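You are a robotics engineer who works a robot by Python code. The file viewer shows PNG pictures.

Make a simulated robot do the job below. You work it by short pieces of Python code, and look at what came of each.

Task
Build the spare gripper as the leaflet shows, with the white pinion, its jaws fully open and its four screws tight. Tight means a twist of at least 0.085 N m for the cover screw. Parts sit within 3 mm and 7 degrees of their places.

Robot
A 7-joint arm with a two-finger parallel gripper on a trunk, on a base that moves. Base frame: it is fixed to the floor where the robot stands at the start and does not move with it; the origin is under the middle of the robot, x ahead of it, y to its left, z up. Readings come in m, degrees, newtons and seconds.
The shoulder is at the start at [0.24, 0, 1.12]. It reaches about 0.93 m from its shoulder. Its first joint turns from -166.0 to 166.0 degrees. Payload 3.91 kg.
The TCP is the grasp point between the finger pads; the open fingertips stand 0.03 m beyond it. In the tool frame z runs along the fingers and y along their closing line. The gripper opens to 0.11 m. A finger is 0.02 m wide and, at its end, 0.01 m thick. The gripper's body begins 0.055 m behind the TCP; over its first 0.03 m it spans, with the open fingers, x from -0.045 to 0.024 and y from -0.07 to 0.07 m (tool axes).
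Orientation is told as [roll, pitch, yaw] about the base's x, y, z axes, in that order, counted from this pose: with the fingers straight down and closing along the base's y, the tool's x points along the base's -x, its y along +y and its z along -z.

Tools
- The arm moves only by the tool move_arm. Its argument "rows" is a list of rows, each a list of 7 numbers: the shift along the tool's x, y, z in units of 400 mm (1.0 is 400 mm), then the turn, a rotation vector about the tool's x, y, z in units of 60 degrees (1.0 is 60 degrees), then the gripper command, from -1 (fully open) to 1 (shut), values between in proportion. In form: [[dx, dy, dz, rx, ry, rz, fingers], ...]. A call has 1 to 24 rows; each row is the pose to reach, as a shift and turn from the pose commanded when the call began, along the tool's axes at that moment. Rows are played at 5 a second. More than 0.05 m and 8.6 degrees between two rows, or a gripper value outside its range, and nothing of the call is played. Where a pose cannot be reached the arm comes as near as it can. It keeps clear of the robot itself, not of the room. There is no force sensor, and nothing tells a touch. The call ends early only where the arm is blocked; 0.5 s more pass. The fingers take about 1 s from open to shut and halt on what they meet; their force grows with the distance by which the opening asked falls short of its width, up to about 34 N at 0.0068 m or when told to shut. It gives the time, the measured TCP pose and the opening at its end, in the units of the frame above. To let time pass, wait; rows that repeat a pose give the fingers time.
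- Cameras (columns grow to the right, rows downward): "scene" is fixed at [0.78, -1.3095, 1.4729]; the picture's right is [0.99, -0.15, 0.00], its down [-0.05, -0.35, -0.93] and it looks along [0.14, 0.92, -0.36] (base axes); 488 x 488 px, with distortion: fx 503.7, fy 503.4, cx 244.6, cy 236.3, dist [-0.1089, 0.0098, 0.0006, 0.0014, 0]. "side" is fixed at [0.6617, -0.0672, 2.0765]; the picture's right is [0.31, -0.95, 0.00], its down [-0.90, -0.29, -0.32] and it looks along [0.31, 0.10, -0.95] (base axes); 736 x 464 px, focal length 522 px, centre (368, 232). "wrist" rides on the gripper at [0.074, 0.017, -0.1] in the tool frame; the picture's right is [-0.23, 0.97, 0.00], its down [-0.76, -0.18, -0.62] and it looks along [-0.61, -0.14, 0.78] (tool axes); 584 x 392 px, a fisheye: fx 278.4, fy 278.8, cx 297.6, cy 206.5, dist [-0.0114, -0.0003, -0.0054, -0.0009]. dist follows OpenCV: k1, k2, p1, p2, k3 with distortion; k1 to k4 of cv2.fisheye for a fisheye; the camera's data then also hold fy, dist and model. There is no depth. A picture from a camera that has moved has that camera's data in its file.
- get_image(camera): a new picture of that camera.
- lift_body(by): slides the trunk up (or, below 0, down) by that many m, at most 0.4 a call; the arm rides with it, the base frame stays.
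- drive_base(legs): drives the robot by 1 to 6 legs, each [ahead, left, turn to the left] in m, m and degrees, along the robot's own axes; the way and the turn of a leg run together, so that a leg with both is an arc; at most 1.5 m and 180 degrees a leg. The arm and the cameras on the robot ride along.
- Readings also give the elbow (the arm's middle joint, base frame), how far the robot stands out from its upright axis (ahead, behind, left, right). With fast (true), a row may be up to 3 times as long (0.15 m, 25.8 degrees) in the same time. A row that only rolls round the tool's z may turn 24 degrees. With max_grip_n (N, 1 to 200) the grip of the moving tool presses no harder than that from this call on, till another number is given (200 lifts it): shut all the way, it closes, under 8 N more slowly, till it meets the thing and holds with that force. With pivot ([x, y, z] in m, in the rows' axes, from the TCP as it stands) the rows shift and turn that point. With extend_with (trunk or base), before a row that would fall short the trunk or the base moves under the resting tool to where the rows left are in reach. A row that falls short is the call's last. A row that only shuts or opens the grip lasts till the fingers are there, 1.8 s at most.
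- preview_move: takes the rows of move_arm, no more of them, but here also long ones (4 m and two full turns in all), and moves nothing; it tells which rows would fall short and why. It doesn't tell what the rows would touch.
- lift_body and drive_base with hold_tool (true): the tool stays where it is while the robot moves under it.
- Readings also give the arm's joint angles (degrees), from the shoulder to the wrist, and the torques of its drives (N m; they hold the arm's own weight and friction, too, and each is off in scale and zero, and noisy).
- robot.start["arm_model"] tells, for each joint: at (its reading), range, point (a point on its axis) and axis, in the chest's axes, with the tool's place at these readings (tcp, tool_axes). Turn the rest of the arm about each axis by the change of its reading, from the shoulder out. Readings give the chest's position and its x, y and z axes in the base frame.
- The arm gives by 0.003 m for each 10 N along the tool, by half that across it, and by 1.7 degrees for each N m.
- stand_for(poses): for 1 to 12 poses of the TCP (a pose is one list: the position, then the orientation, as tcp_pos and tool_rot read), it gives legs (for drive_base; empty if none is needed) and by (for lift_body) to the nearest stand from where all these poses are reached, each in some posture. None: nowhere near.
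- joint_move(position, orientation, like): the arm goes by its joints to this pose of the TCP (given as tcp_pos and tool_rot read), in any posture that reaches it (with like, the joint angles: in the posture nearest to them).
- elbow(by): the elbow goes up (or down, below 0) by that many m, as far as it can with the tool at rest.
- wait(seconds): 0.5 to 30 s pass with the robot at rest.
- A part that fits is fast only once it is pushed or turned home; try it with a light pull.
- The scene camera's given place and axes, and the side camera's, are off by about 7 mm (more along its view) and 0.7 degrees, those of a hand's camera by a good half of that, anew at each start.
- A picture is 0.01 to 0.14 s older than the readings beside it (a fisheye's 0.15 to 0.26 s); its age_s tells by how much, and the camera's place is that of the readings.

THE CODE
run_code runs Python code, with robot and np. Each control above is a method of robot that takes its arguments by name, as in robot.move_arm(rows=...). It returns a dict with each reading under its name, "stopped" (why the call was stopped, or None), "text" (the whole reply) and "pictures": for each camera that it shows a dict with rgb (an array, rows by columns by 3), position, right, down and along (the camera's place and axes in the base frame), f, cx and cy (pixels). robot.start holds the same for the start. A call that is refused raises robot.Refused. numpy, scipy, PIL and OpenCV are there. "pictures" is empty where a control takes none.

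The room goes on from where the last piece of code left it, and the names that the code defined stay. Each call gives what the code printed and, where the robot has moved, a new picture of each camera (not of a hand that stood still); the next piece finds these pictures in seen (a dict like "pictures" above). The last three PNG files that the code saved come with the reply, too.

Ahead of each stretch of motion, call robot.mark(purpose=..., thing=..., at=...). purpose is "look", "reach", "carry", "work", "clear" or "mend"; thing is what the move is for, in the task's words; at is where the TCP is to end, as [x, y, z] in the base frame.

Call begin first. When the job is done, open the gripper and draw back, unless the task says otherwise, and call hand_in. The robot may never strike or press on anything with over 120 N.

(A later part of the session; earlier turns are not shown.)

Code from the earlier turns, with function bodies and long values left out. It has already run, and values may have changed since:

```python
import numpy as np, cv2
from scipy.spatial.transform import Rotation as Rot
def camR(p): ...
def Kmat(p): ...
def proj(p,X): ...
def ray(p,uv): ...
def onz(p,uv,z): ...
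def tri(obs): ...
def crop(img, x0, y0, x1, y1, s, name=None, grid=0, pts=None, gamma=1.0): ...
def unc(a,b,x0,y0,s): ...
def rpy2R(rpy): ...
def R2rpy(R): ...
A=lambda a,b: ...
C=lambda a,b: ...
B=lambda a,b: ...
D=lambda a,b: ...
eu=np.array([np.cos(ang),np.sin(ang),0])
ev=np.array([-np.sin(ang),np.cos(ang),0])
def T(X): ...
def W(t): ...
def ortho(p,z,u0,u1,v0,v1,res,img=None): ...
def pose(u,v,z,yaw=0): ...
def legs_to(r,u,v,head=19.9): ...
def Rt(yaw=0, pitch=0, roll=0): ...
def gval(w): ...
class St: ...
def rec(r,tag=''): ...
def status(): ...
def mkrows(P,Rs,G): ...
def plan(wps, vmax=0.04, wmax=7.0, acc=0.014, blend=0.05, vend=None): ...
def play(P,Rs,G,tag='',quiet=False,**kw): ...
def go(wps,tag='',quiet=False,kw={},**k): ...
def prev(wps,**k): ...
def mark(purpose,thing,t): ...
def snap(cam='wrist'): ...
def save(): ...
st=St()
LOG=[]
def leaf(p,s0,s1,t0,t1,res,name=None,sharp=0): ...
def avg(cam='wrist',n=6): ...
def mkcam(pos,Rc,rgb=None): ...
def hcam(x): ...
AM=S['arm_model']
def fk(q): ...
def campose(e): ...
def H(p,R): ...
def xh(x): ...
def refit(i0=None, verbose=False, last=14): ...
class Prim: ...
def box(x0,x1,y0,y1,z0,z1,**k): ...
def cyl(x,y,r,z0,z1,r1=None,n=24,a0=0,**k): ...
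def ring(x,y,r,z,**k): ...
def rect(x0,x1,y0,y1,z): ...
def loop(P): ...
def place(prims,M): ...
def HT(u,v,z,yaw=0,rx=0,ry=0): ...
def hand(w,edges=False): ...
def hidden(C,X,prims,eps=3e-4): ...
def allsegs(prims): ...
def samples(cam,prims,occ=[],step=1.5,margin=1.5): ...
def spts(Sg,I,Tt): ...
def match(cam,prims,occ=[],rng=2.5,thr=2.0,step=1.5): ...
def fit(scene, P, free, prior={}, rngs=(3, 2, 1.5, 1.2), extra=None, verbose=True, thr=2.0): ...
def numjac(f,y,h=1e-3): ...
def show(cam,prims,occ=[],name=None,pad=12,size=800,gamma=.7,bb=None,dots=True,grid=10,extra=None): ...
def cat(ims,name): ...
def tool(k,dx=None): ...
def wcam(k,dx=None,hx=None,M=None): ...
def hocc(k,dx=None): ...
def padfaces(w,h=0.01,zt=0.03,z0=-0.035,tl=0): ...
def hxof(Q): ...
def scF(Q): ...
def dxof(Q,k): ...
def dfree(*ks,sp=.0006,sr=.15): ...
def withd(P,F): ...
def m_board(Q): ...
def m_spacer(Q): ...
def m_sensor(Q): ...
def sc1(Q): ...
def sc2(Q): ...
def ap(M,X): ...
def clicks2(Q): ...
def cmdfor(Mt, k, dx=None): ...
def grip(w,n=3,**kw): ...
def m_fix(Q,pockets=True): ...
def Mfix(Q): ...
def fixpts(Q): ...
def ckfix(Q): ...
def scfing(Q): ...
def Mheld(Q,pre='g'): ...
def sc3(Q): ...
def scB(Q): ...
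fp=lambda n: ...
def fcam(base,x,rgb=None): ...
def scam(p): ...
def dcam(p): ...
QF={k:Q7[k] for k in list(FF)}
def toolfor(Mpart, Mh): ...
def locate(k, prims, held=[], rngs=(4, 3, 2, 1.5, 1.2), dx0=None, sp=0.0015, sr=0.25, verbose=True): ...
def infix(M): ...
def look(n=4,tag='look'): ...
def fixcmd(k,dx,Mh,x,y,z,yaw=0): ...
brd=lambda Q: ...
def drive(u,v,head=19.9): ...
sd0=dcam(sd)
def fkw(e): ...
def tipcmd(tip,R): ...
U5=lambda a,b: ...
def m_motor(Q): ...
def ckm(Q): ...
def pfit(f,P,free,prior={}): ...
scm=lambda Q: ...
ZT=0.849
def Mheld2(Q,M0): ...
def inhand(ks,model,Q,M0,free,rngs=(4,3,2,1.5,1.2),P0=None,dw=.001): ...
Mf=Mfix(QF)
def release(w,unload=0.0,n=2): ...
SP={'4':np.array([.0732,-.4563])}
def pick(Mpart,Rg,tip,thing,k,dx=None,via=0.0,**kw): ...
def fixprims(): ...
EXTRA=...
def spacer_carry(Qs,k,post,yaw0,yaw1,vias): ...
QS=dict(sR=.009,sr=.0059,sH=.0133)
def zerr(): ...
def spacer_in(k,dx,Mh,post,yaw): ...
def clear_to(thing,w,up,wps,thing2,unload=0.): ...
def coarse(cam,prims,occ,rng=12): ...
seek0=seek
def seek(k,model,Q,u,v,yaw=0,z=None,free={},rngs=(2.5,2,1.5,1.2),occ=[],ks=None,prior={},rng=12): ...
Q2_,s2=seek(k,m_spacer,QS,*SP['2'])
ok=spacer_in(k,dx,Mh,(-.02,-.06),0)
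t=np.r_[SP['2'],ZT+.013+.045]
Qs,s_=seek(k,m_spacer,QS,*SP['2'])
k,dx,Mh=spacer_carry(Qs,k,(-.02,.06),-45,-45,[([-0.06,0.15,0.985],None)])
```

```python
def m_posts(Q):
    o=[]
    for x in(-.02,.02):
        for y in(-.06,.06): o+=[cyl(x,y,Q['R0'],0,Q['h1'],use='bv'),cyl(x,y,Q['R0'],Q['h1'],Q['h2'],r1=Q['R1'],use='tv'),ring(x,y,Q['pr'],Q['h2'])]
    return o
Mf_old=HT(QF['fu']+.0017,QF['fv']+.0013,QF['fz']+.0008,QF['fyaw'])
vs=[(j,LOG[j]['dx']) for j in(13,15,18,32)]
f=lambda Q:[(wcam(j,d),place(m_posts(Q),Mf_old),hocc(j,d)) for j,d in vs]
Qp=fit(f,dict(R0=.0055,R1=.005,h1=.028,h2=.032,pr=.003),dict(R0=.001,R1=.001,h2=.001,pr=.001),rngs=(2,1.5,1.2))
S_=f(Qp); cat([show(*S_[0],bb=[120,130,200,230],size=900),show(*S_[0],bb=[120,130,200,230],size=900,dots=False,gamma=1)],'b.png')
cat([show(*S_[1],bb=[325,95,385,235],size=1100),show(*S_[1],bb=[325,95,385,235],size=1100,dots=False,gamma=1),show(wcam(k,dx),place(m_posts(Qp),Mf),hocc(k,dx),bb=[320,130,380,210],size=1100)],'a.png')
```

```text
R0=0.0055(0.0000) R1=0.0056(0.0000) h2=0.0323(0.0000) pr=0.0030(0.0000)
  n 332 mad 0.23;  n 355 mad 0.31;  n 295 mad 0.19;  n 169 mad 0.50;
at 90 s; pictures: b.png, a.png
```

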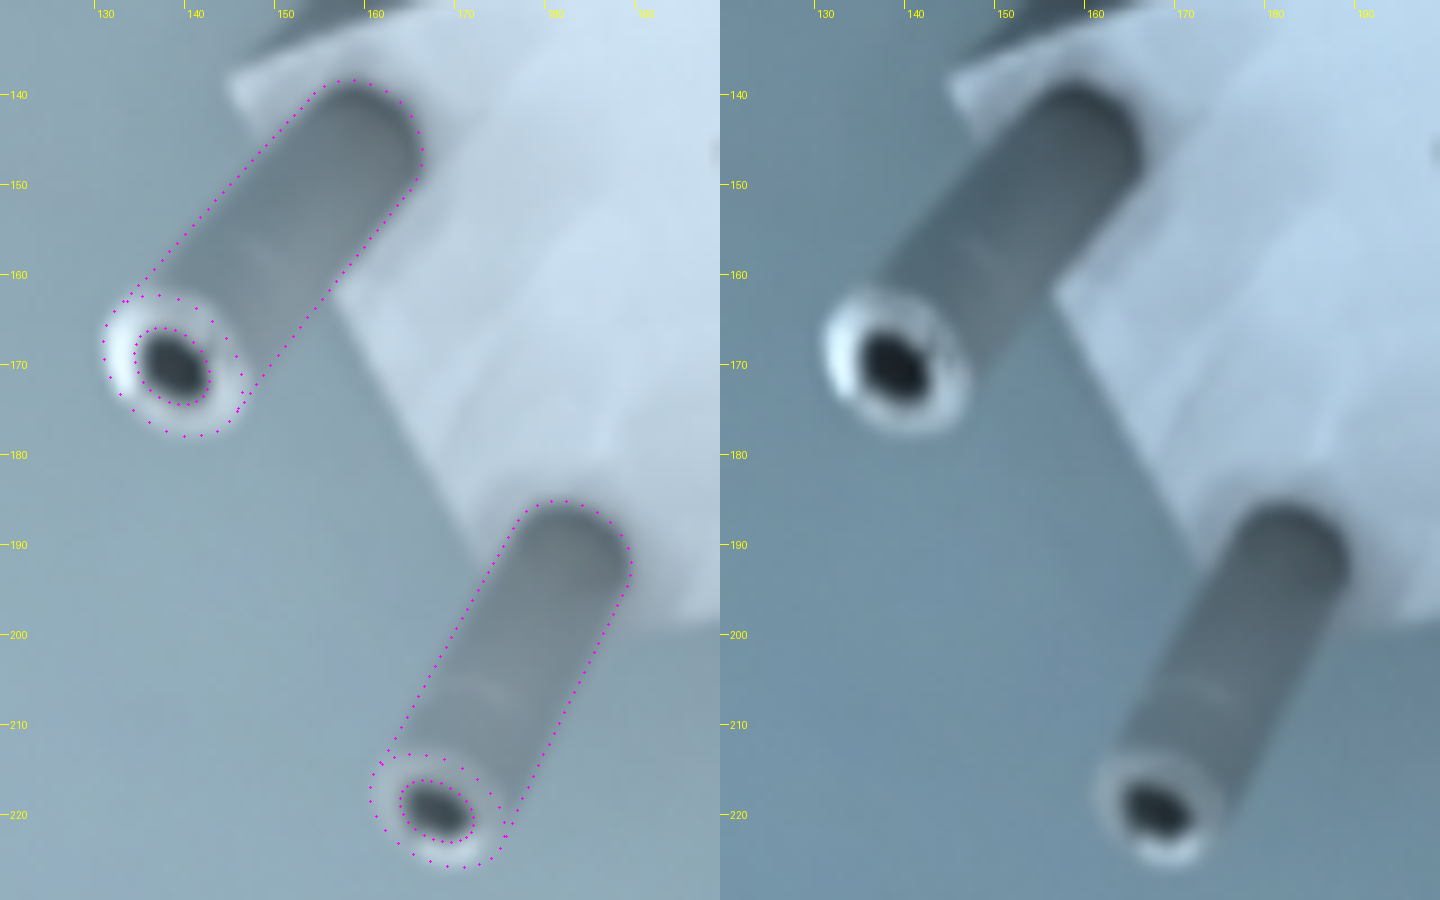

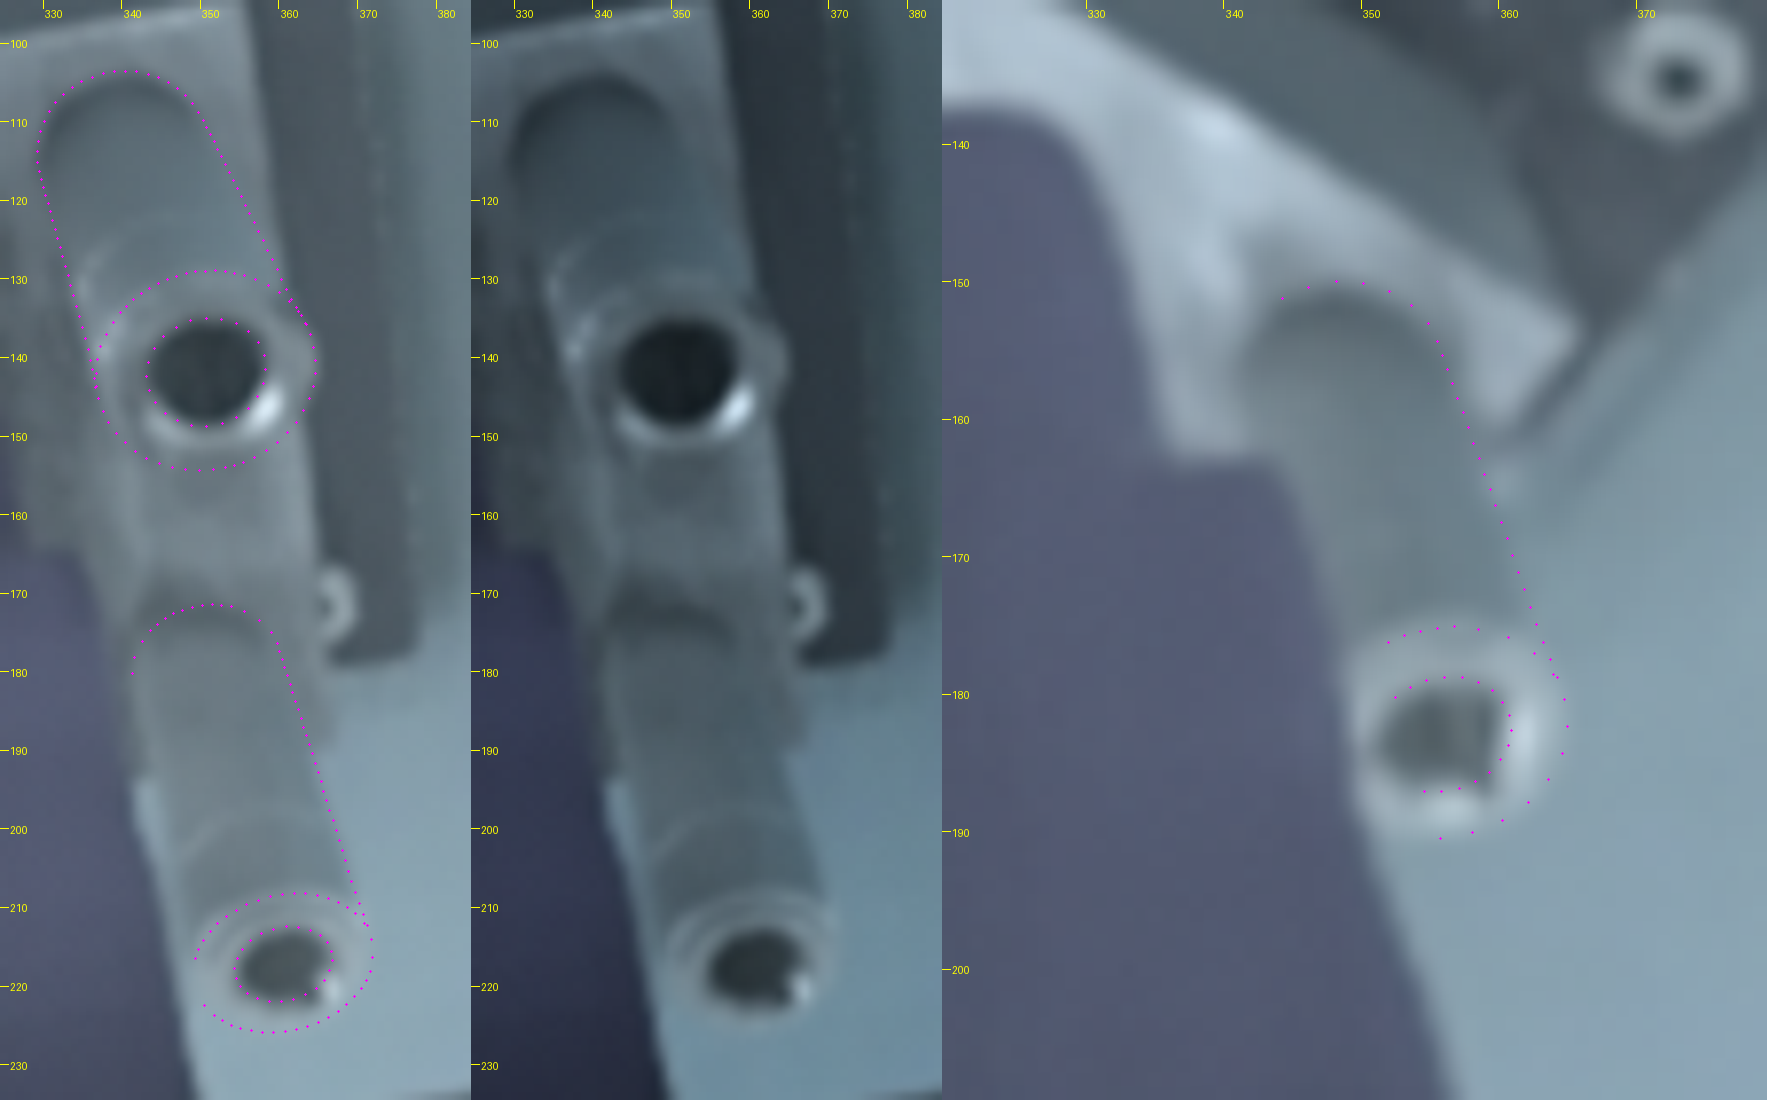

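```python
QF['pR']=.0055; QF['pa']=.02; QF['pb']=.06
def m_fix2(spacers=(),posts=True):
    Q=QF; o=[box(-.029,.029,-.069,.069,-.028,0,use='t')]
    for x in(-.02,.02):
        for y in(-.06,.06):
            if posts: o+=[cyl(x,y,.0055,0,.0323,use='btv'),ring(x,y,.003,.0323)]
            if (np.sign(x),np.sign(y)) in spacers: o+=[cyl(x,y,.0088,0,.013,use='bv')]
    for x in(-Q['oa'],Q['oa']):
        for y in(-Q['ob'],Q['ob']): o+=[ring(x,y,Q['oR'],Q['oz'],n=16),ring(x,y,Q['or'],Q['oz'],n=12)]
    return o
SPC=[(1,-1),(-1,-1)]; EXTRA=EXTRA[:3]
def fixprims(): return place(m_fix2(SPC)+EXTRA,Mf)
dx,s_=locate(k,fixprims(),place(m_spacer(QS),Mh),dx0=dx,rngs=(1.5,1.2)); print(infix(tool(k,dx)@Mh))
ok=spacer_in(k,dx,Mh,(-.02,.06),-45); print(ok)
```

```text
dx61=-0.0007(0.0001) dy61=-0.0015(0.0001) dz61=-0.0012(0.0002) ra61=0.0291(0.0733) rb61=0.0210(0.0915) rc61=-0.0055(0.0493)
  n 320 mad 0.11;
(array([-20.82,  58.44,  37.11]), array([  0.04,   0.04, -45.01]))
#62 t 90.8 T [-0.0237  0.0533  0.9612] rpy [ -0.3   0.  -44.9] w 0.0167 | meas-cmd mm [ 0.1 -1.1 -0.3] deg [-0.18  0.23  0.18] stopped None
   q [-91.3, 87.1, 84.4, 135.3, -92.2, -96.0, 1.2] tq [-0.57, 17.62, -6.59, -0.29, 0.67, -0.16, 0.0] elbow [-0.3063  0.2782  1.1258] chest z 1.1423
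zerr 0.4
#63 t 92.0 T [-0.0237  0.0532  0.9369] rpy [ -0.3   0.  -44.9] w 0.0167 | meas-cmd mm [ 0.1 -1.2  0.9] deg [-0.18  0.23  0.18] stopped None
   q [-91.5, 85.2, 88.3, 135.3, -88.1, -94.6, 1.5] tq [-0.36, 17.42, -7.02, -0.41, 0.91, 0.33, -0.01] elbow [-0.3062  0.2748  1.1148] chest z 1.1424
zerr 1.1
True
at 92 s; pictures: scene, wrist, side
```

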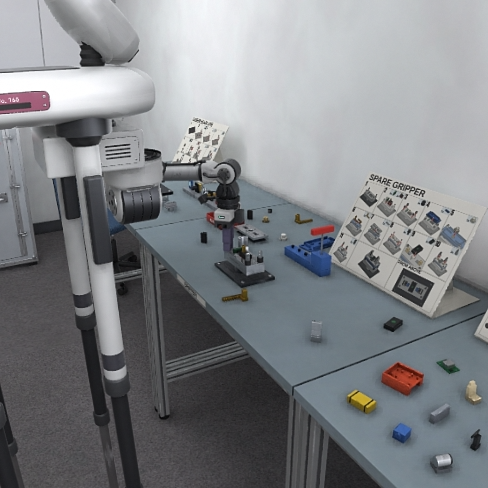

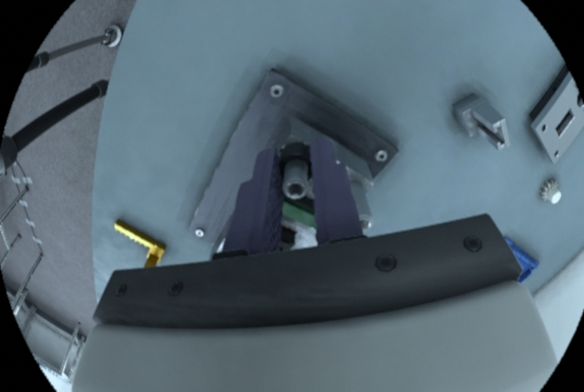

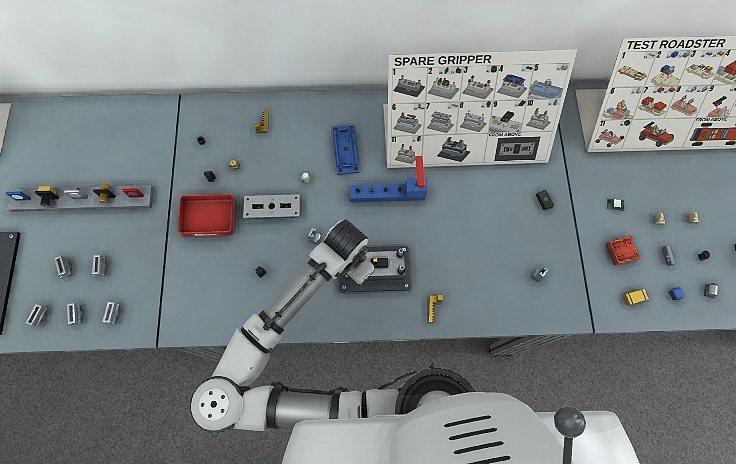

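```python
SPC.append((-1,1)); t0=T(st.p); mark('clear','spacer',t0+[0.03,0.01,0.07]); release(.026,0,2)
go([(t0+[0,0,.05],None),(t0+[0.03,0.01,.075],Rt(-25),.034)],'up',blend=.02)
t=np.r_[SP['1']-[.001,.002],ZT+.013+.045]; mark('reach','spacer',t)
r=drive(-0.533,0.22); refit()
wp=[(t+[-.08,-.02,.09],Rt(10)),(t+[0,0,.03],Rt(20)),(t,None)]; prev(wp+[(t-[0,0,.027],None)])
```

```text
#65 t 94.9 T [0.0073 0.0645 1.0108] rpy [  0.    0.2 -24.9] w 0.0338 | meas-cmd mm [ 1.1 -0.  -0.2] deg [0.08 0.18 0.1 ] stopped None
   q [-87.3, 92.8, 77.9, 127.8, -99.7, -98.0, -16.4] tq [0.73, 18.27, -7.0, 0.26, -0.04, -0.06, 0.0] elbow [-0.2802  0.2718  1.1598] chest z 1.1372
#66 t 98.0 T [0.0404 0.3645 1.0097] rpy [  0.    0.2 -24.7] w 0.0338 | meas-cmd mm [ 5.9 -0.9 -1.3] deg [ 0.08  0.18 -0.04] stopped None
   q [-87.4, 92.7, 78.0, 128.0, -99.6, -98.0, -16.4] tq [0.19, 18.8, -7.74, 0.32, -0.02, 0.0, -0.03] elbow [-0.251   0.5718  1.1638] chest z 1.137
base [-0.5392  0.2136  0.    ] 20.4 20.401141392188528
12 rows; every row is in reach
at 98 s; pictures: scene, wrist, side
```

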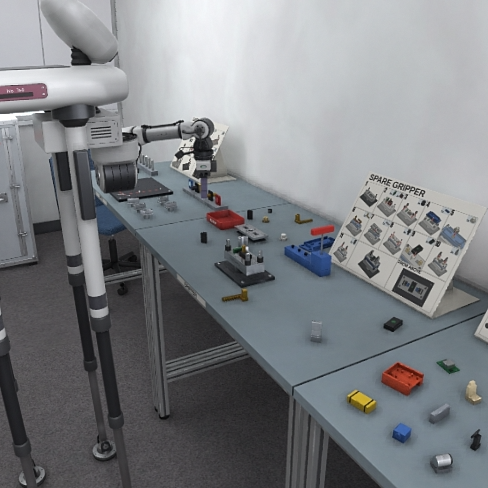

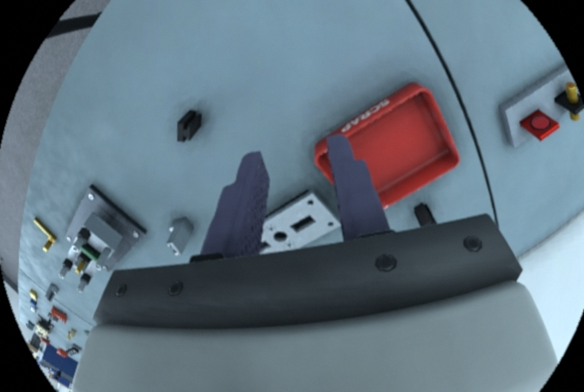

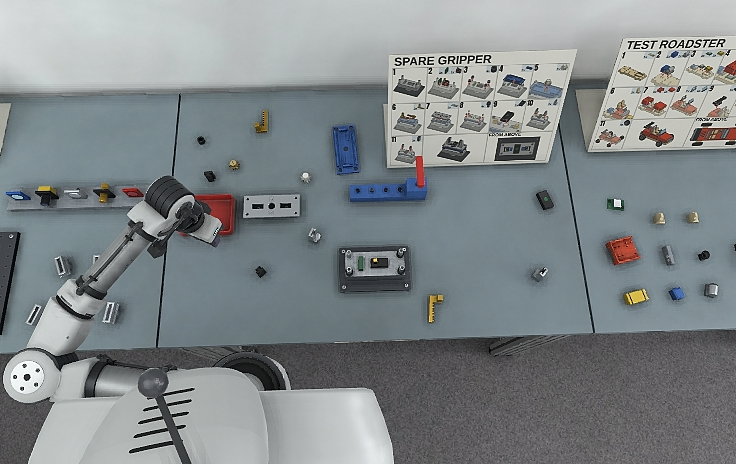

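```python
go(wp,'sp_hover',blend=.03); k=look(); refit()
Qs,s_=seek(k,m_spacer,QS,*t[:2]); show(*s_[0],name='b.png',size=500)
assert np.hypot(Qs['u']-t[0],Qs['v']-t[1])<.005
```

```text
#67 t 101.1 T [0.3591 0.4346 0.906 ] rpy [-0.1  0.  20.1] w 0.0338 | meas-cmd mm [ 0.2 -0.6 -1. ] deg [-0.09 -0.03  0.1 ] stopped None
   q [-39.8, 86.4, 88.0, 43.3, -86.2, -88.8, -23.1] tq [0.06, 32.15, -6.07, 1.57, 0.15, -0.04, -0.01] elbow [0.0002 0.4183 1.1219] chest z 1.1422
coarse [ 4.5 -9. ]
u=0.3529(0.0001) v=0.4370(0.0001)
  n 95 mad 0.21;
Traceback (most recent call last):
  File "code51", line 4, in <module>
    assert np.hypot(Qs['u']-t[0],Qs['v']-t[1])<.005
           ^^^^^^^^^^^^^^^^^^^^^^^^^^^^^^^^^^^^^^^^
AssertionError
at 102 s; pictures: scene, wrist, side, b.png
```

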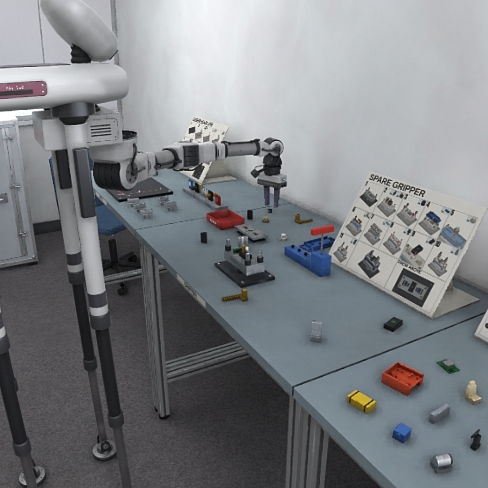

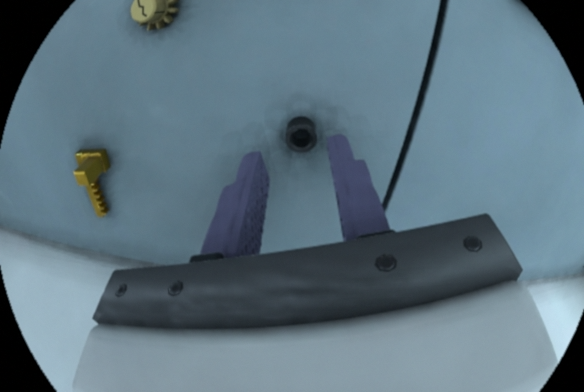

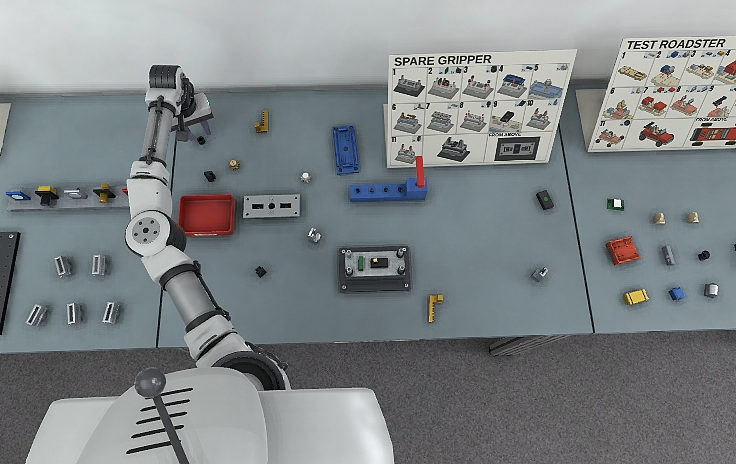

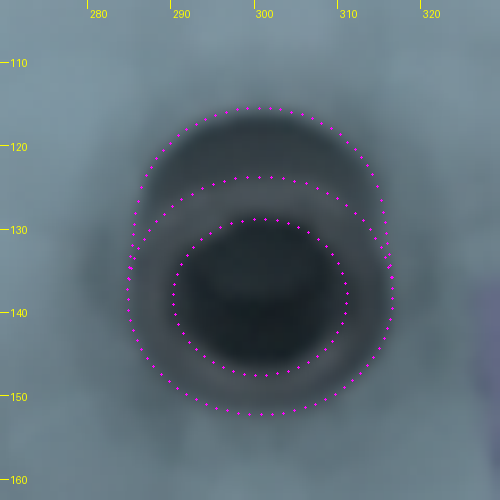

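```python
k,dx,Mh=spacer_carry(Qs,k,(.02,.06),20,45,[([0.27,0.34,0.99],Rt(25)),([0.08,0.12,0.995],Rt(42))])
```

```text
#70 t 104.0 T [0.3521 0.4358 0.8819] rpy [-0.2  0.  19.7] w 0.017 | meas-cmd mm [-0.8 -1.3  0.9] deg [-0.19 -0.07 -0.3 ] stopped None
   q [-41.4, 84.3, 88.3, 45.9, -84.8, -87.3, -23.7] tq [0.84, 32.63, -5.99, 1.2, 0.04, 0.04, 0.06] elbow [-0.0048  0.4247  1.1059] chest z 1.1422
#71 t 107.8 T [0.0147 0.0536 0.9731] rpy [ 0.1  0.1 45. ] w 0.017 | meas-cmd mm [-0.9  0.5  0.5] deg [0.   0.14 0.08] stopped None
   q [-37.8, 83.0, 80.8, 132.7, -91.3, -101.6, -139.0] tq [1.32, 17.44, -6.9, 0.32, 0.04, 0.12, -0.01] elbow [0.0041 0.4112 1.1028] chest z 1.1422
gx=0.0010(0.0001) gy=0.0001(0.0001)
  n 80 mad 0.34;
dx72=-0.0001(0.0001) dy72=-0.0009(0.0001) dz72=-0.0015(0.0001) ra72=-0.1644(0.0753) rb72=0.3630(0.0727) rc72=-0.1706(0.0323)
  n 715 mad 0.19;
(array([19.42, 60.12, 37.17]), array([ 0.18,  0.4 , 44.79]))
at 108 s; pictures: scene, wrist, side, a.png
```

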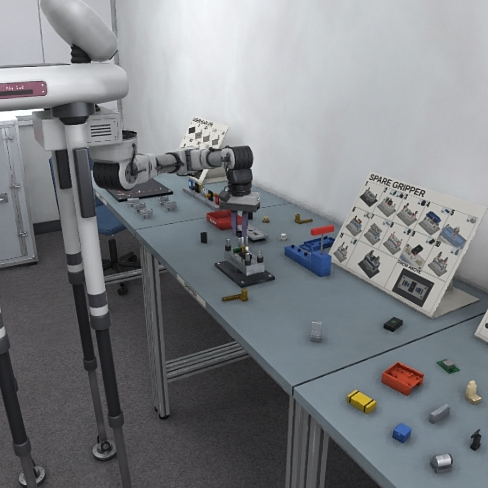

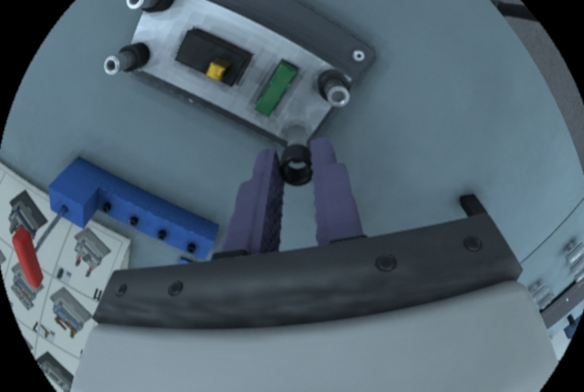

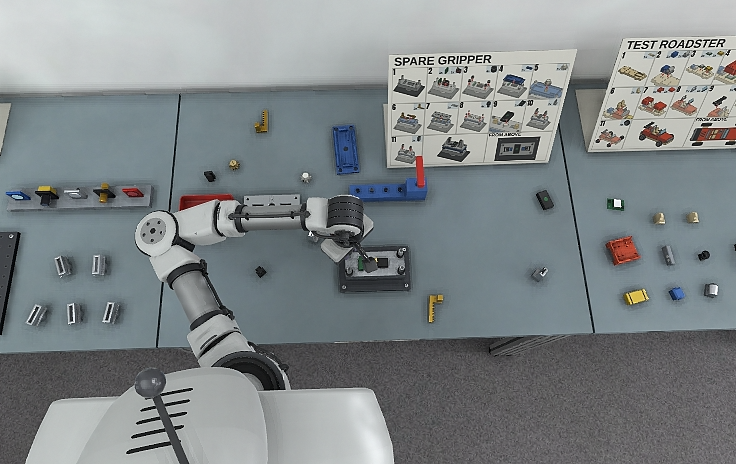

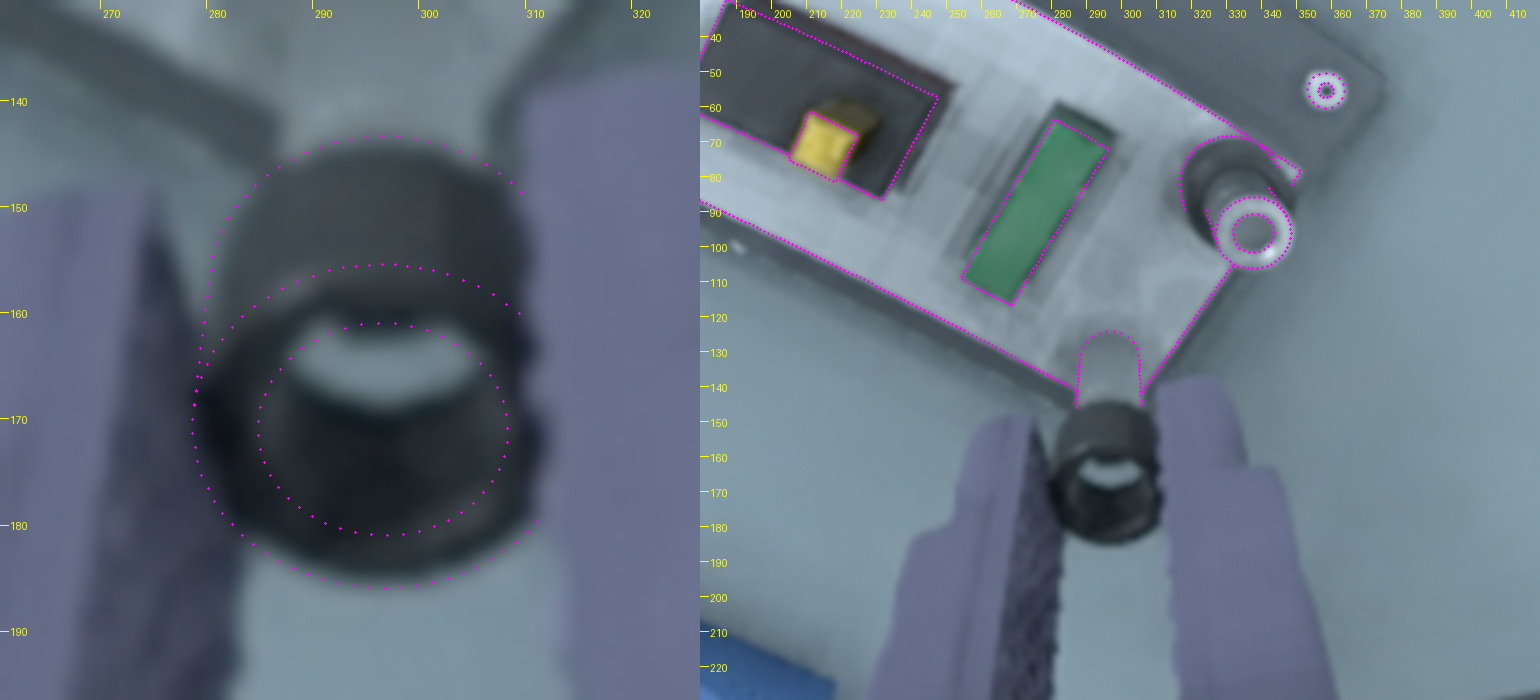

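```python
def jaxes(e):
    q=e['q']; R=np.array(e['cax']).T; t=np.array(e['chest']); o=[]
    for i in range(7):
        a=np.array(AM['axis'][i]); a=a/np.linalg.norm(a); p=np.array(AM['point'][i]); o.append((R@a,R@p+t)); Ri=Rot.from_rotvec(a*np.radians(q[i]-AM['at'][i])).as_matrix()
        t=t+R@(p-Ri@p); R=R@Ri
    return o
def side_force(k=-1,zt=0.03,base=(0.05,0.07)):
    e=LOG[k]; J=jaxes(e); tip=fkw(e)[0]+e['Rm'][:,2]*zt
    A_=np.array([[-J[i][0]@np.cross(tip-J[i][1],d) for d in(eu,ev)] for i in(4,5)])
    return np.round(np.linalg.solve(A_,np.array(e['tq'][4:6])-base),1)
for j in(15,45,54,63): print(j,LOG[j]['tag'],side_force(j))
ok=spacer_in(k,dx,Mh,(.02,.06),45); print(ok,side_force())
```

```text
15 look [-2.3  1.7]
45 sp_in [-0.2  0.1]
54 sp_in [ 2.4 -3.6]
63 sp_in [-3.3 -1.9]
#73 t 109.4 T [0.0151 0.053  0.9612] rpy [ 0.  -0.5 45. ] w 0.017 | meas-cmd mm [ 0.  -0.1 -0.6] deg [ 0.19  0.01 -0.09] stopped None
   q [-38.2, 85.6, 84.2, 132.9, -90.4, -97.7, -139.0] tq [0.53, 17.53, -7.24, 0.92, 0.45, 0.35, -0.05] elbow [0.0066 0.4092 1.1181] chest z 1.1442
zerr -0.4
#74 t 110.5 T [0.0149 0.0529 0.9367] rpy [-0.  -0.6 45. ] w 0.017 | meas-cmd mm [-0.1 -0.3  0.4] deg [ 0.26 -0.06 -0.09] stopped None
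   q [-38.4, 83.8, 87.7, 133.0, -86.7, -96.4, -138.8] tq [2.29, 16.69, -7.36, 1.13, 0.44, 1.25, -0.04] elbow [0.0026 0.4101 1.1046] chest z 1.1442
zerr 0.9
True [-1.3  5.1]
at 111 s; pictures: scene, wrist, side
```

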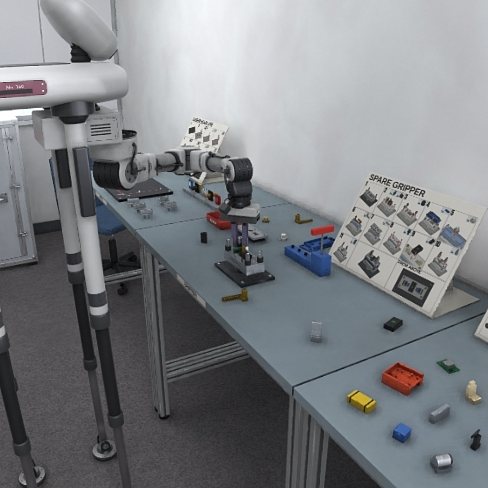

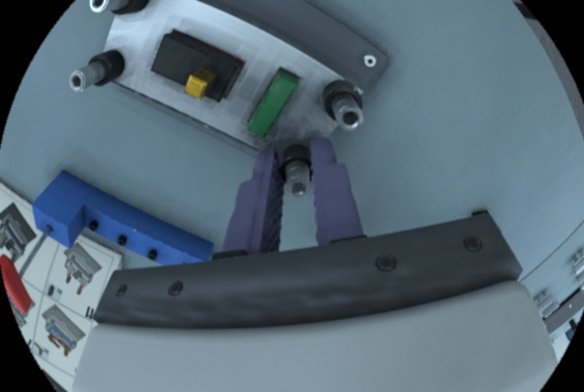

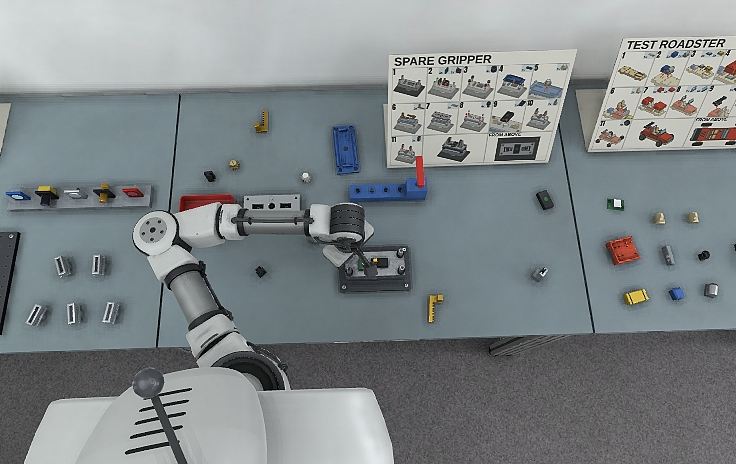

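```python
SPC.append((1,1)); LOG[-1]['contact']=True
Pp=T(onz(sd0,np.array([D(570,127),D(648,122),D(663,288),D(585,296)]),ZT+.004)); print(Pp,Pp.mean(0),np.degrees(np.arctan2(*(Pp[0]+Pp[1]-Pp[2]-Pp[3])[[1,0]])))
pc=Pp.mean(0); t0=T(st.p); mark('clear','spacer',t0+[0,0,.05]); release(.026,0,2)
mark('reach','blue guide plate',[pc[0],pc[1],.93])
go([(t0+[0,0,.055],None),([0.245,0.125,.975],Rt(12),.08)],'plate_far',blend=.02); ka=look()
go([([pc[0],pc[1],.935],Rt(2))],'plate_hover'); kb=look(); refit()
crop(LOG[ka]['pics']['wrist']['rgb'],80,0,400,240,5,'a.png',grid=20,gamma=.7); crop(LOG[kb]['pics']['wrist']['rgb'],200,0,400,230,7,'b.png',grid=10,gamma=.6)
```

```text
[[0.3942 0.0905 0.853 ]
 [0.3968 0.0308 0.853 ]
 [0.2569 0.0234 0.853 ]
 [0.2521 0.0811 0.853 ]] [0.325  0.0565 0.853 ] 3.40173602140501
#76 t 113.9 T [0.2438 0.1238 0.974 ] rpy [-0.1  0.3 12. ] w 0.0802 | meas-cmd mm [-1.2 -1.2 -1. ] deg [-0.16  0.27  0.  ] stopped None
   q [-35.5, 85.2, 81.0, 91.9, -85.6, -99.0, -67.2] tq [-0.1, 25.19, -7.41, 1.28, 0.08, 0.15, -0.04] elbow [0.0139 0.3972 1.1277] chest z 1.15
#78 t 115.9 T [0.3242 0.0559 0.9344] rpy [-0.1  0.1  1.8] w 0.0802 | meas-cmd mm [-0.8 -0.6 -0.6] deg [-0.1  0.1 -0.2] stopped None
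   q [-17.8, 83.7, 83.0, 65.7, -81.4, -93.7, -48.4] tq [0.42, 29.81, -7.47, 1.95, 0.08, 0.18, -0.02] elbow [0.0542 0.2938 1.1228] chest z 1.1573
at 116 s; pictures: scene, wrist, side, a.png, b.png
```

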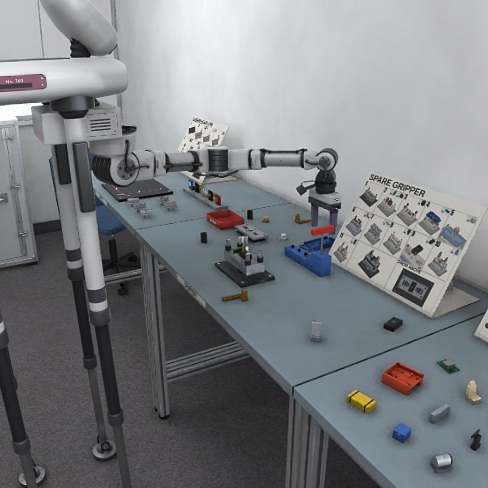

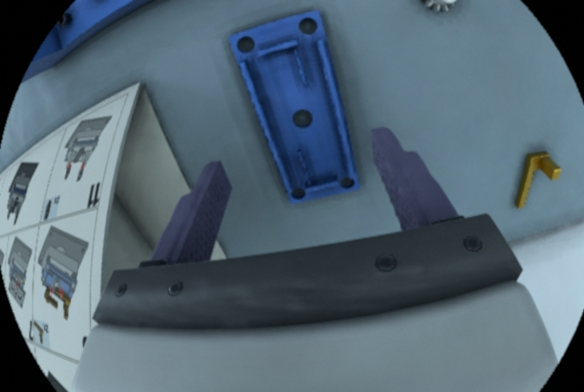

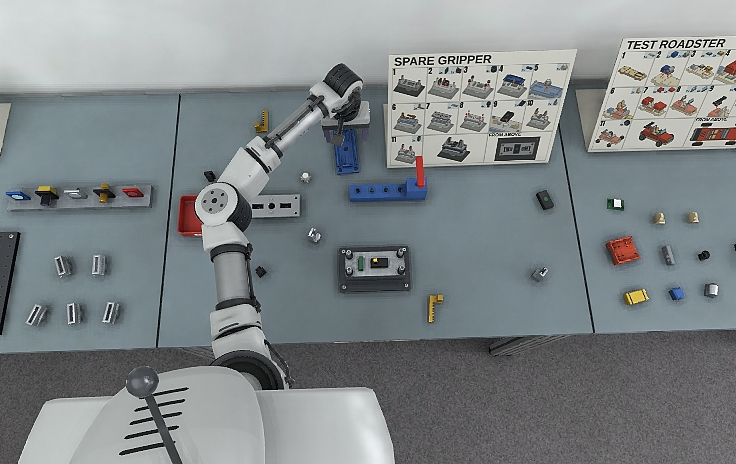

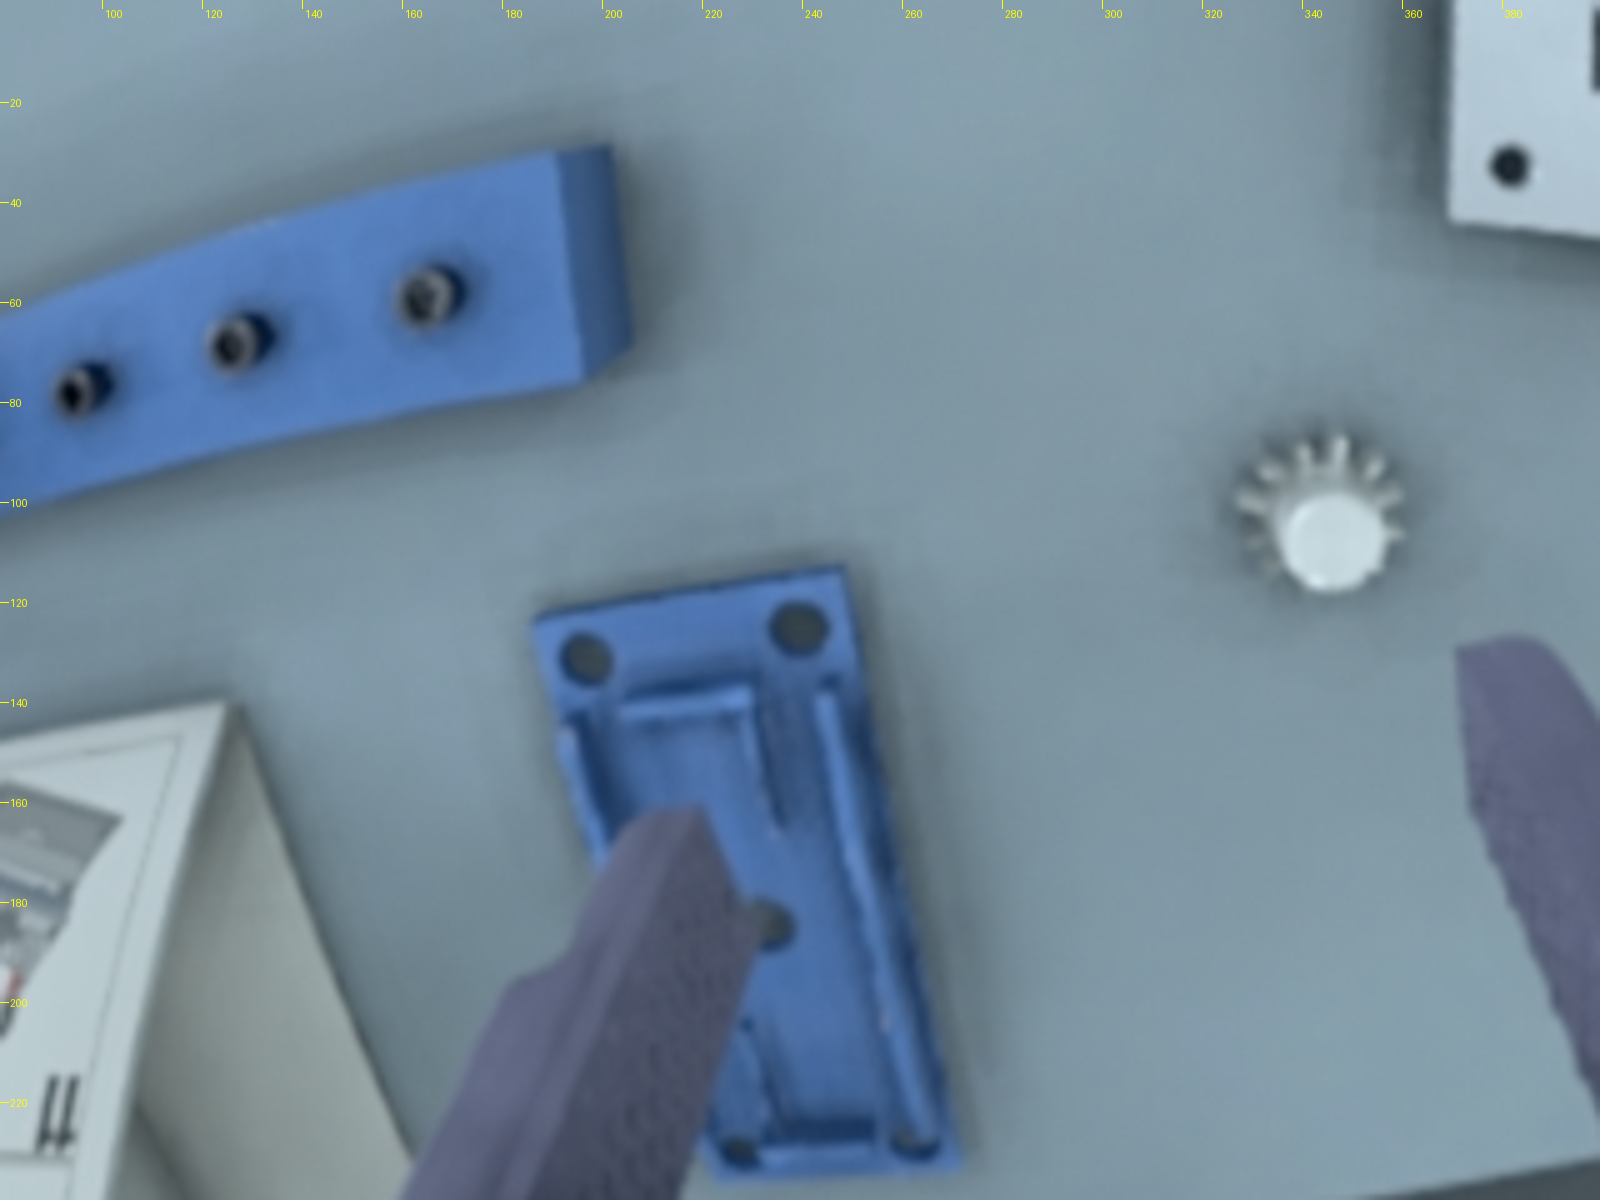

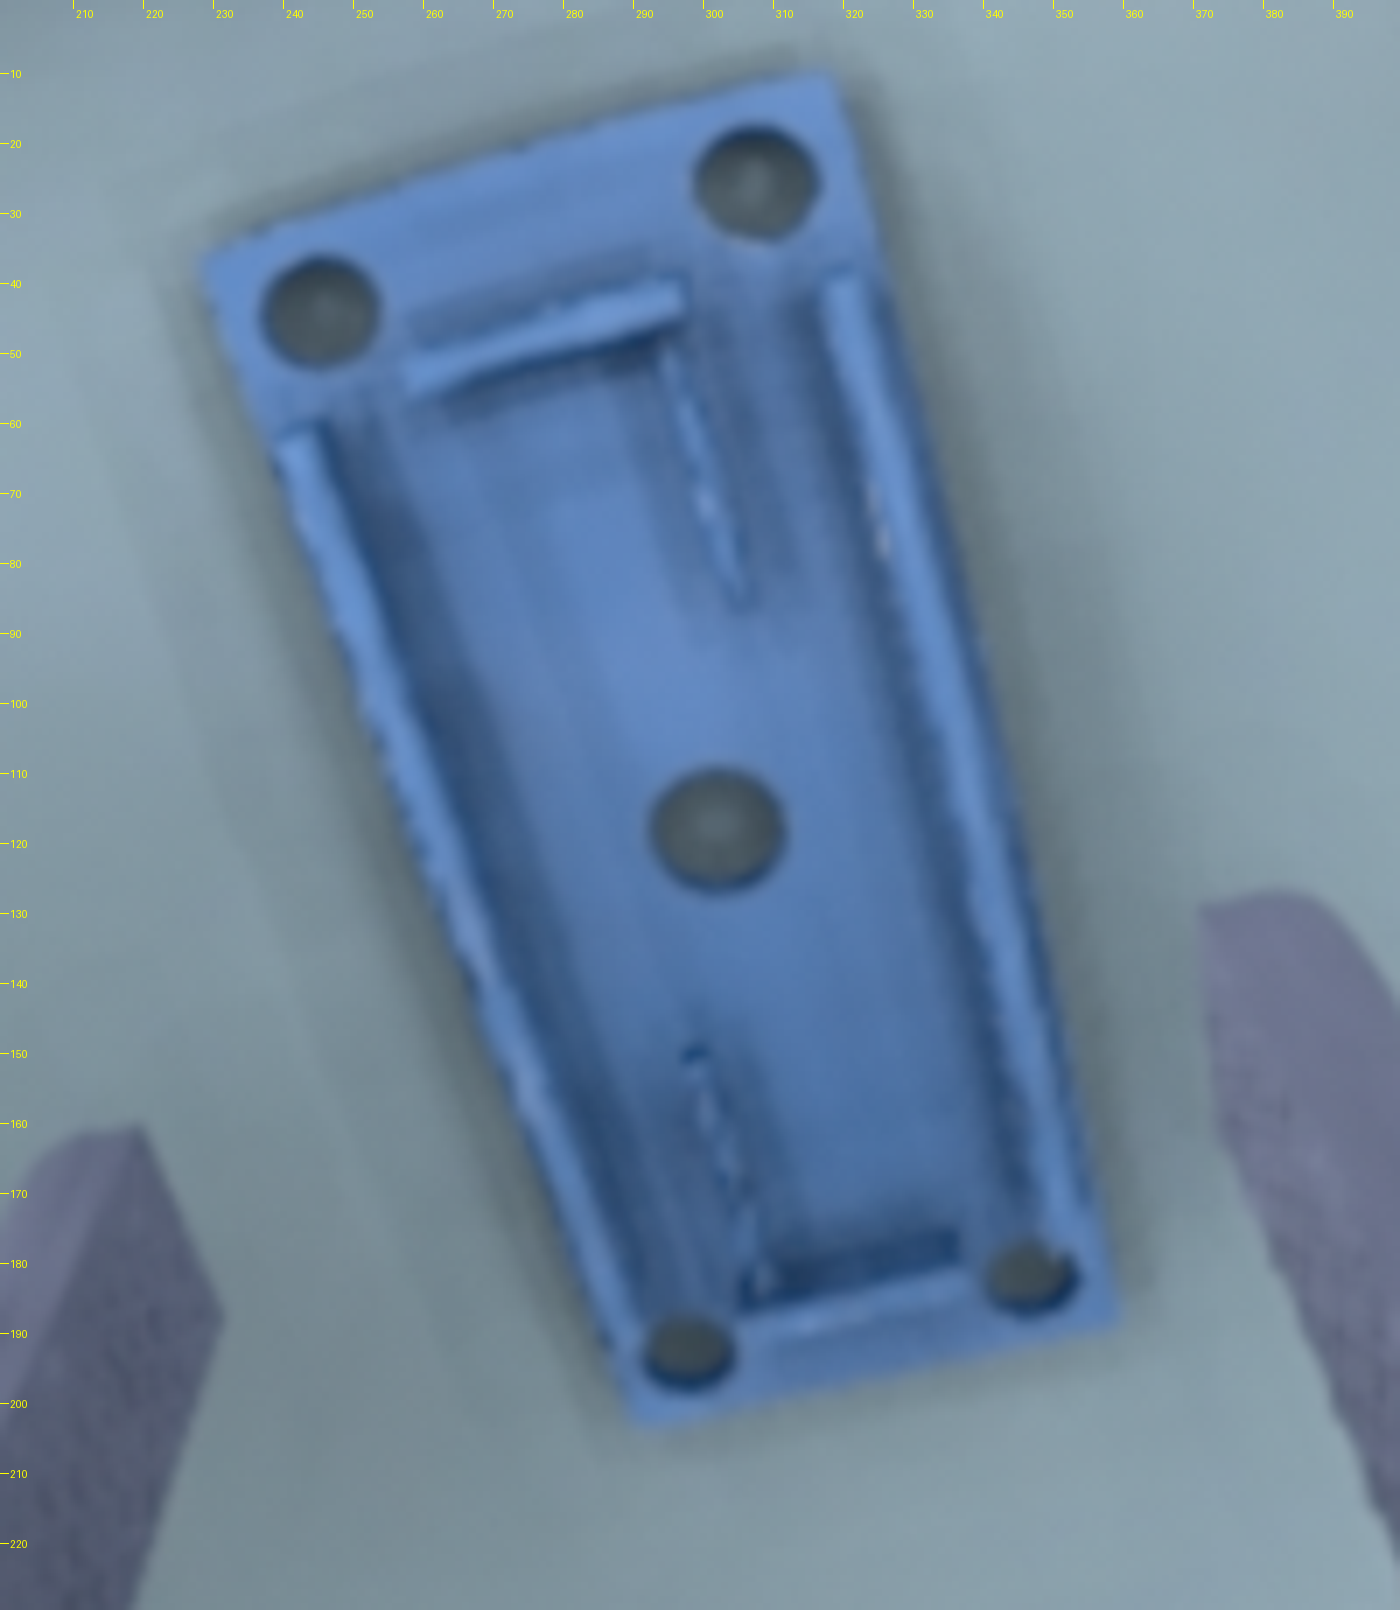

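```python
def m_plate(Q,detail=True):
    t=Q['lt']; o=[box(-Q['lL'],Q['lL'],-Q['lW'],Q['lW'],0,t,use='t'),ring(0,0,Q['lc'],t)]
    for x in(-.06,.06):
        for y in(-.02,.02): o.append(ring(x,y,Q['lh'],t))
    for s in(1,-1):
        y=sorted([s*Q['r0'],s*Q['r1']]); o.append(box(-Q['rL'],Q['rL'],y[0],y[1],t,t+Q['rH'],edges=detail,use='t'))
        x=sorted([s*Q['e0'],s*Q['e1']]); o.append(box(x[0],x[1],-Q['eW'],Q['eW'],t,t+Q['eH'],edges=detail,use='t'))
    return o
QL=dict(lt=.004,lL=.069,lW=.029,lc=.007,lh=.0062,r0=.0225,r1=.0258,rL=.048,rH=.008,e0=.047,e1=.05,eW=.012,eH=.008)
U7=lambda a,b:unc(a,b,200,0,7); Ua=lambda a,b:unc(a,b,80,0,5)
def ckp(Q):
    M=HT(Q['u'],Q['v'],Q['z'],Q['yaw']); t=Q['lt']; rc=(Q['r0']+Q['r1'])/2; ec=(Q['e0']+Q['e1'])/2
    X=ap(M,[[-.06,-.02,t],[-.06,.02,t],[.06,-.02,t],[.06,.02,t],[0,0,t],[-Q['rL'],rc,t+Q['rH']],[-Q['rL'],-rc,t+Q['rH']],[-ec,-Q['eW'],t+Q['eH']],[-ec,Q['eW'],t+Q['eH']],[ec,Q['eW'],t+Q['eH']]])
    a=proj(wcam(kb,dxof(Q,kb)),X)-[U7(*p) for p in[(321,312),(756,183),(689,1353),(1031,1278),(718,830),(842,275),(295,432),(408,375),(683,297),(962,1280)]]
    b=proj(wcam(ka,dxof(Q,ka)),X[[0,1,4,5,6,7,8]])-[Ua(*p) for p in[(587,659),(799,628),(768,925),(827,692),(566,730),(620,712),(750,693)]]
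    return np.r_[a.ravel(),b.ravel()]/.4
F=dict(u=.01,v=.01,z=.002,yaw=5,lt=.0005,r0=.002,rL=.003,rH=.004,e0=.003,eW=.002,eH=.004,**dfree(ka,kb,sp=.0006,sr=.12))
P=withd(dict(QL,u=pc[0],v=pc[1],z=ZT,yaw=3.4),F); Ql=pfit(ckp,P,F)
F.update(lL=.001,lW=.001,lc=.001,lh=.001,r1=.002,e1=.002)
d=(Ql['r0']-QL['r0'])/2; Ql['r0']-=d; Ql['r1']+=d; d=(Ql['e0']-QL['e0'])/2; Ql['e0']-=d; Ql['e1']+=d
scp=lambda Q:[(wcam(k,dxof(Q,k)),place(m_plate(Q),HT(Q['u'],Q['v'],Q['z'],Q['yaw'])),hocc(k,dxof(Q,k))) for k in(ka,kb)]
Ql=fit(scp,Ql,F,prior=P,rngs=(1.5,1.2,1.)); cat([show(*scp(Ql)[0],size=1200,bb=[180,105,280,240]),show(*scp(Ql)[1],size=1200,bb=[220,0,370,210])],'a.png')
```

```text
u=0.3213(0.0005) v=0.0598(0.0005) z=0.8505(0.0008) yaw=4.6672(0.1410) lt=0.0041(0.0005) r0=0.0231(0.0003) rL=0.0504(0.0002) rH=0.0071(0.0007) e0=0.0547(0.0004) eW=0.0121(0.0001) eH=0.0092(0.0004) dx77=0.0001(0.0005) dy77=0.0002(0.0005) dz77=-0.0001(0.0005) ra77=-0.0024(0.1133) rb77=0.0041(0.1143) rc77=-0.0157(0.1122) dx79=-0.0001(0.0005) dy79=-0.0002(0.0005) dz79=-0.0000(0.0005) ra79=-0.0453(0.1170) rb79=0.0036(0.1148) rc79=0.0317(0.1131)
res [-0.8  0.3 -0.9  0.1  0.  -0.1  0.5 -0.8 -0.1 -0.1 -1.6  0.5 -1.1  1.3  2.2 -0.6  2.3 -1.6 -0.8  0.9 -0.5  0.6 -0.2 -0.7 -1.4 -0.5  0.1 -0.7 -0.2 -0.5  0.9
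  1.   1.4  0.8]
u=0.3216(0.0004) v=0.0609(0.0004) z=0.8511(0.0007) yaw=4.4692(0.0923) lt=0.0041(0.0005) r0=0.0225(0.0001) rL=0.0504(0.0003) rH=0.0095(0.0002) e0=0.0508(0.0001) eW=0.0131(0.0004) eH=0.0089(0.0001) dx77=0.0003(0.0004) dy77=0.0010(0.0004) dz77=-0.0002(0.0005) ra77=0.0739(0.1056) rb77=0.0285(0.0917) rc77=0.1861(0.0900) dx79=0.0002(0.0004) dy79=0.0007(0.0004) dz79=0.0000(0.0005) ra79=-0.0905(0.1043) rb79=-0.0191(0.0926) rc79=-0.1056(0.0914) lL=0.0688(0.0001) lW=0.0287(0.0001) lc=0.0069(0.0001) lh=0.0057(0.0000) r1=0.0257(0.0001) e1=0.0539(0.0001)
  n 440 mad 0.19;  n 856 mad 0.22;
at 116 s; pictures: a.png
```

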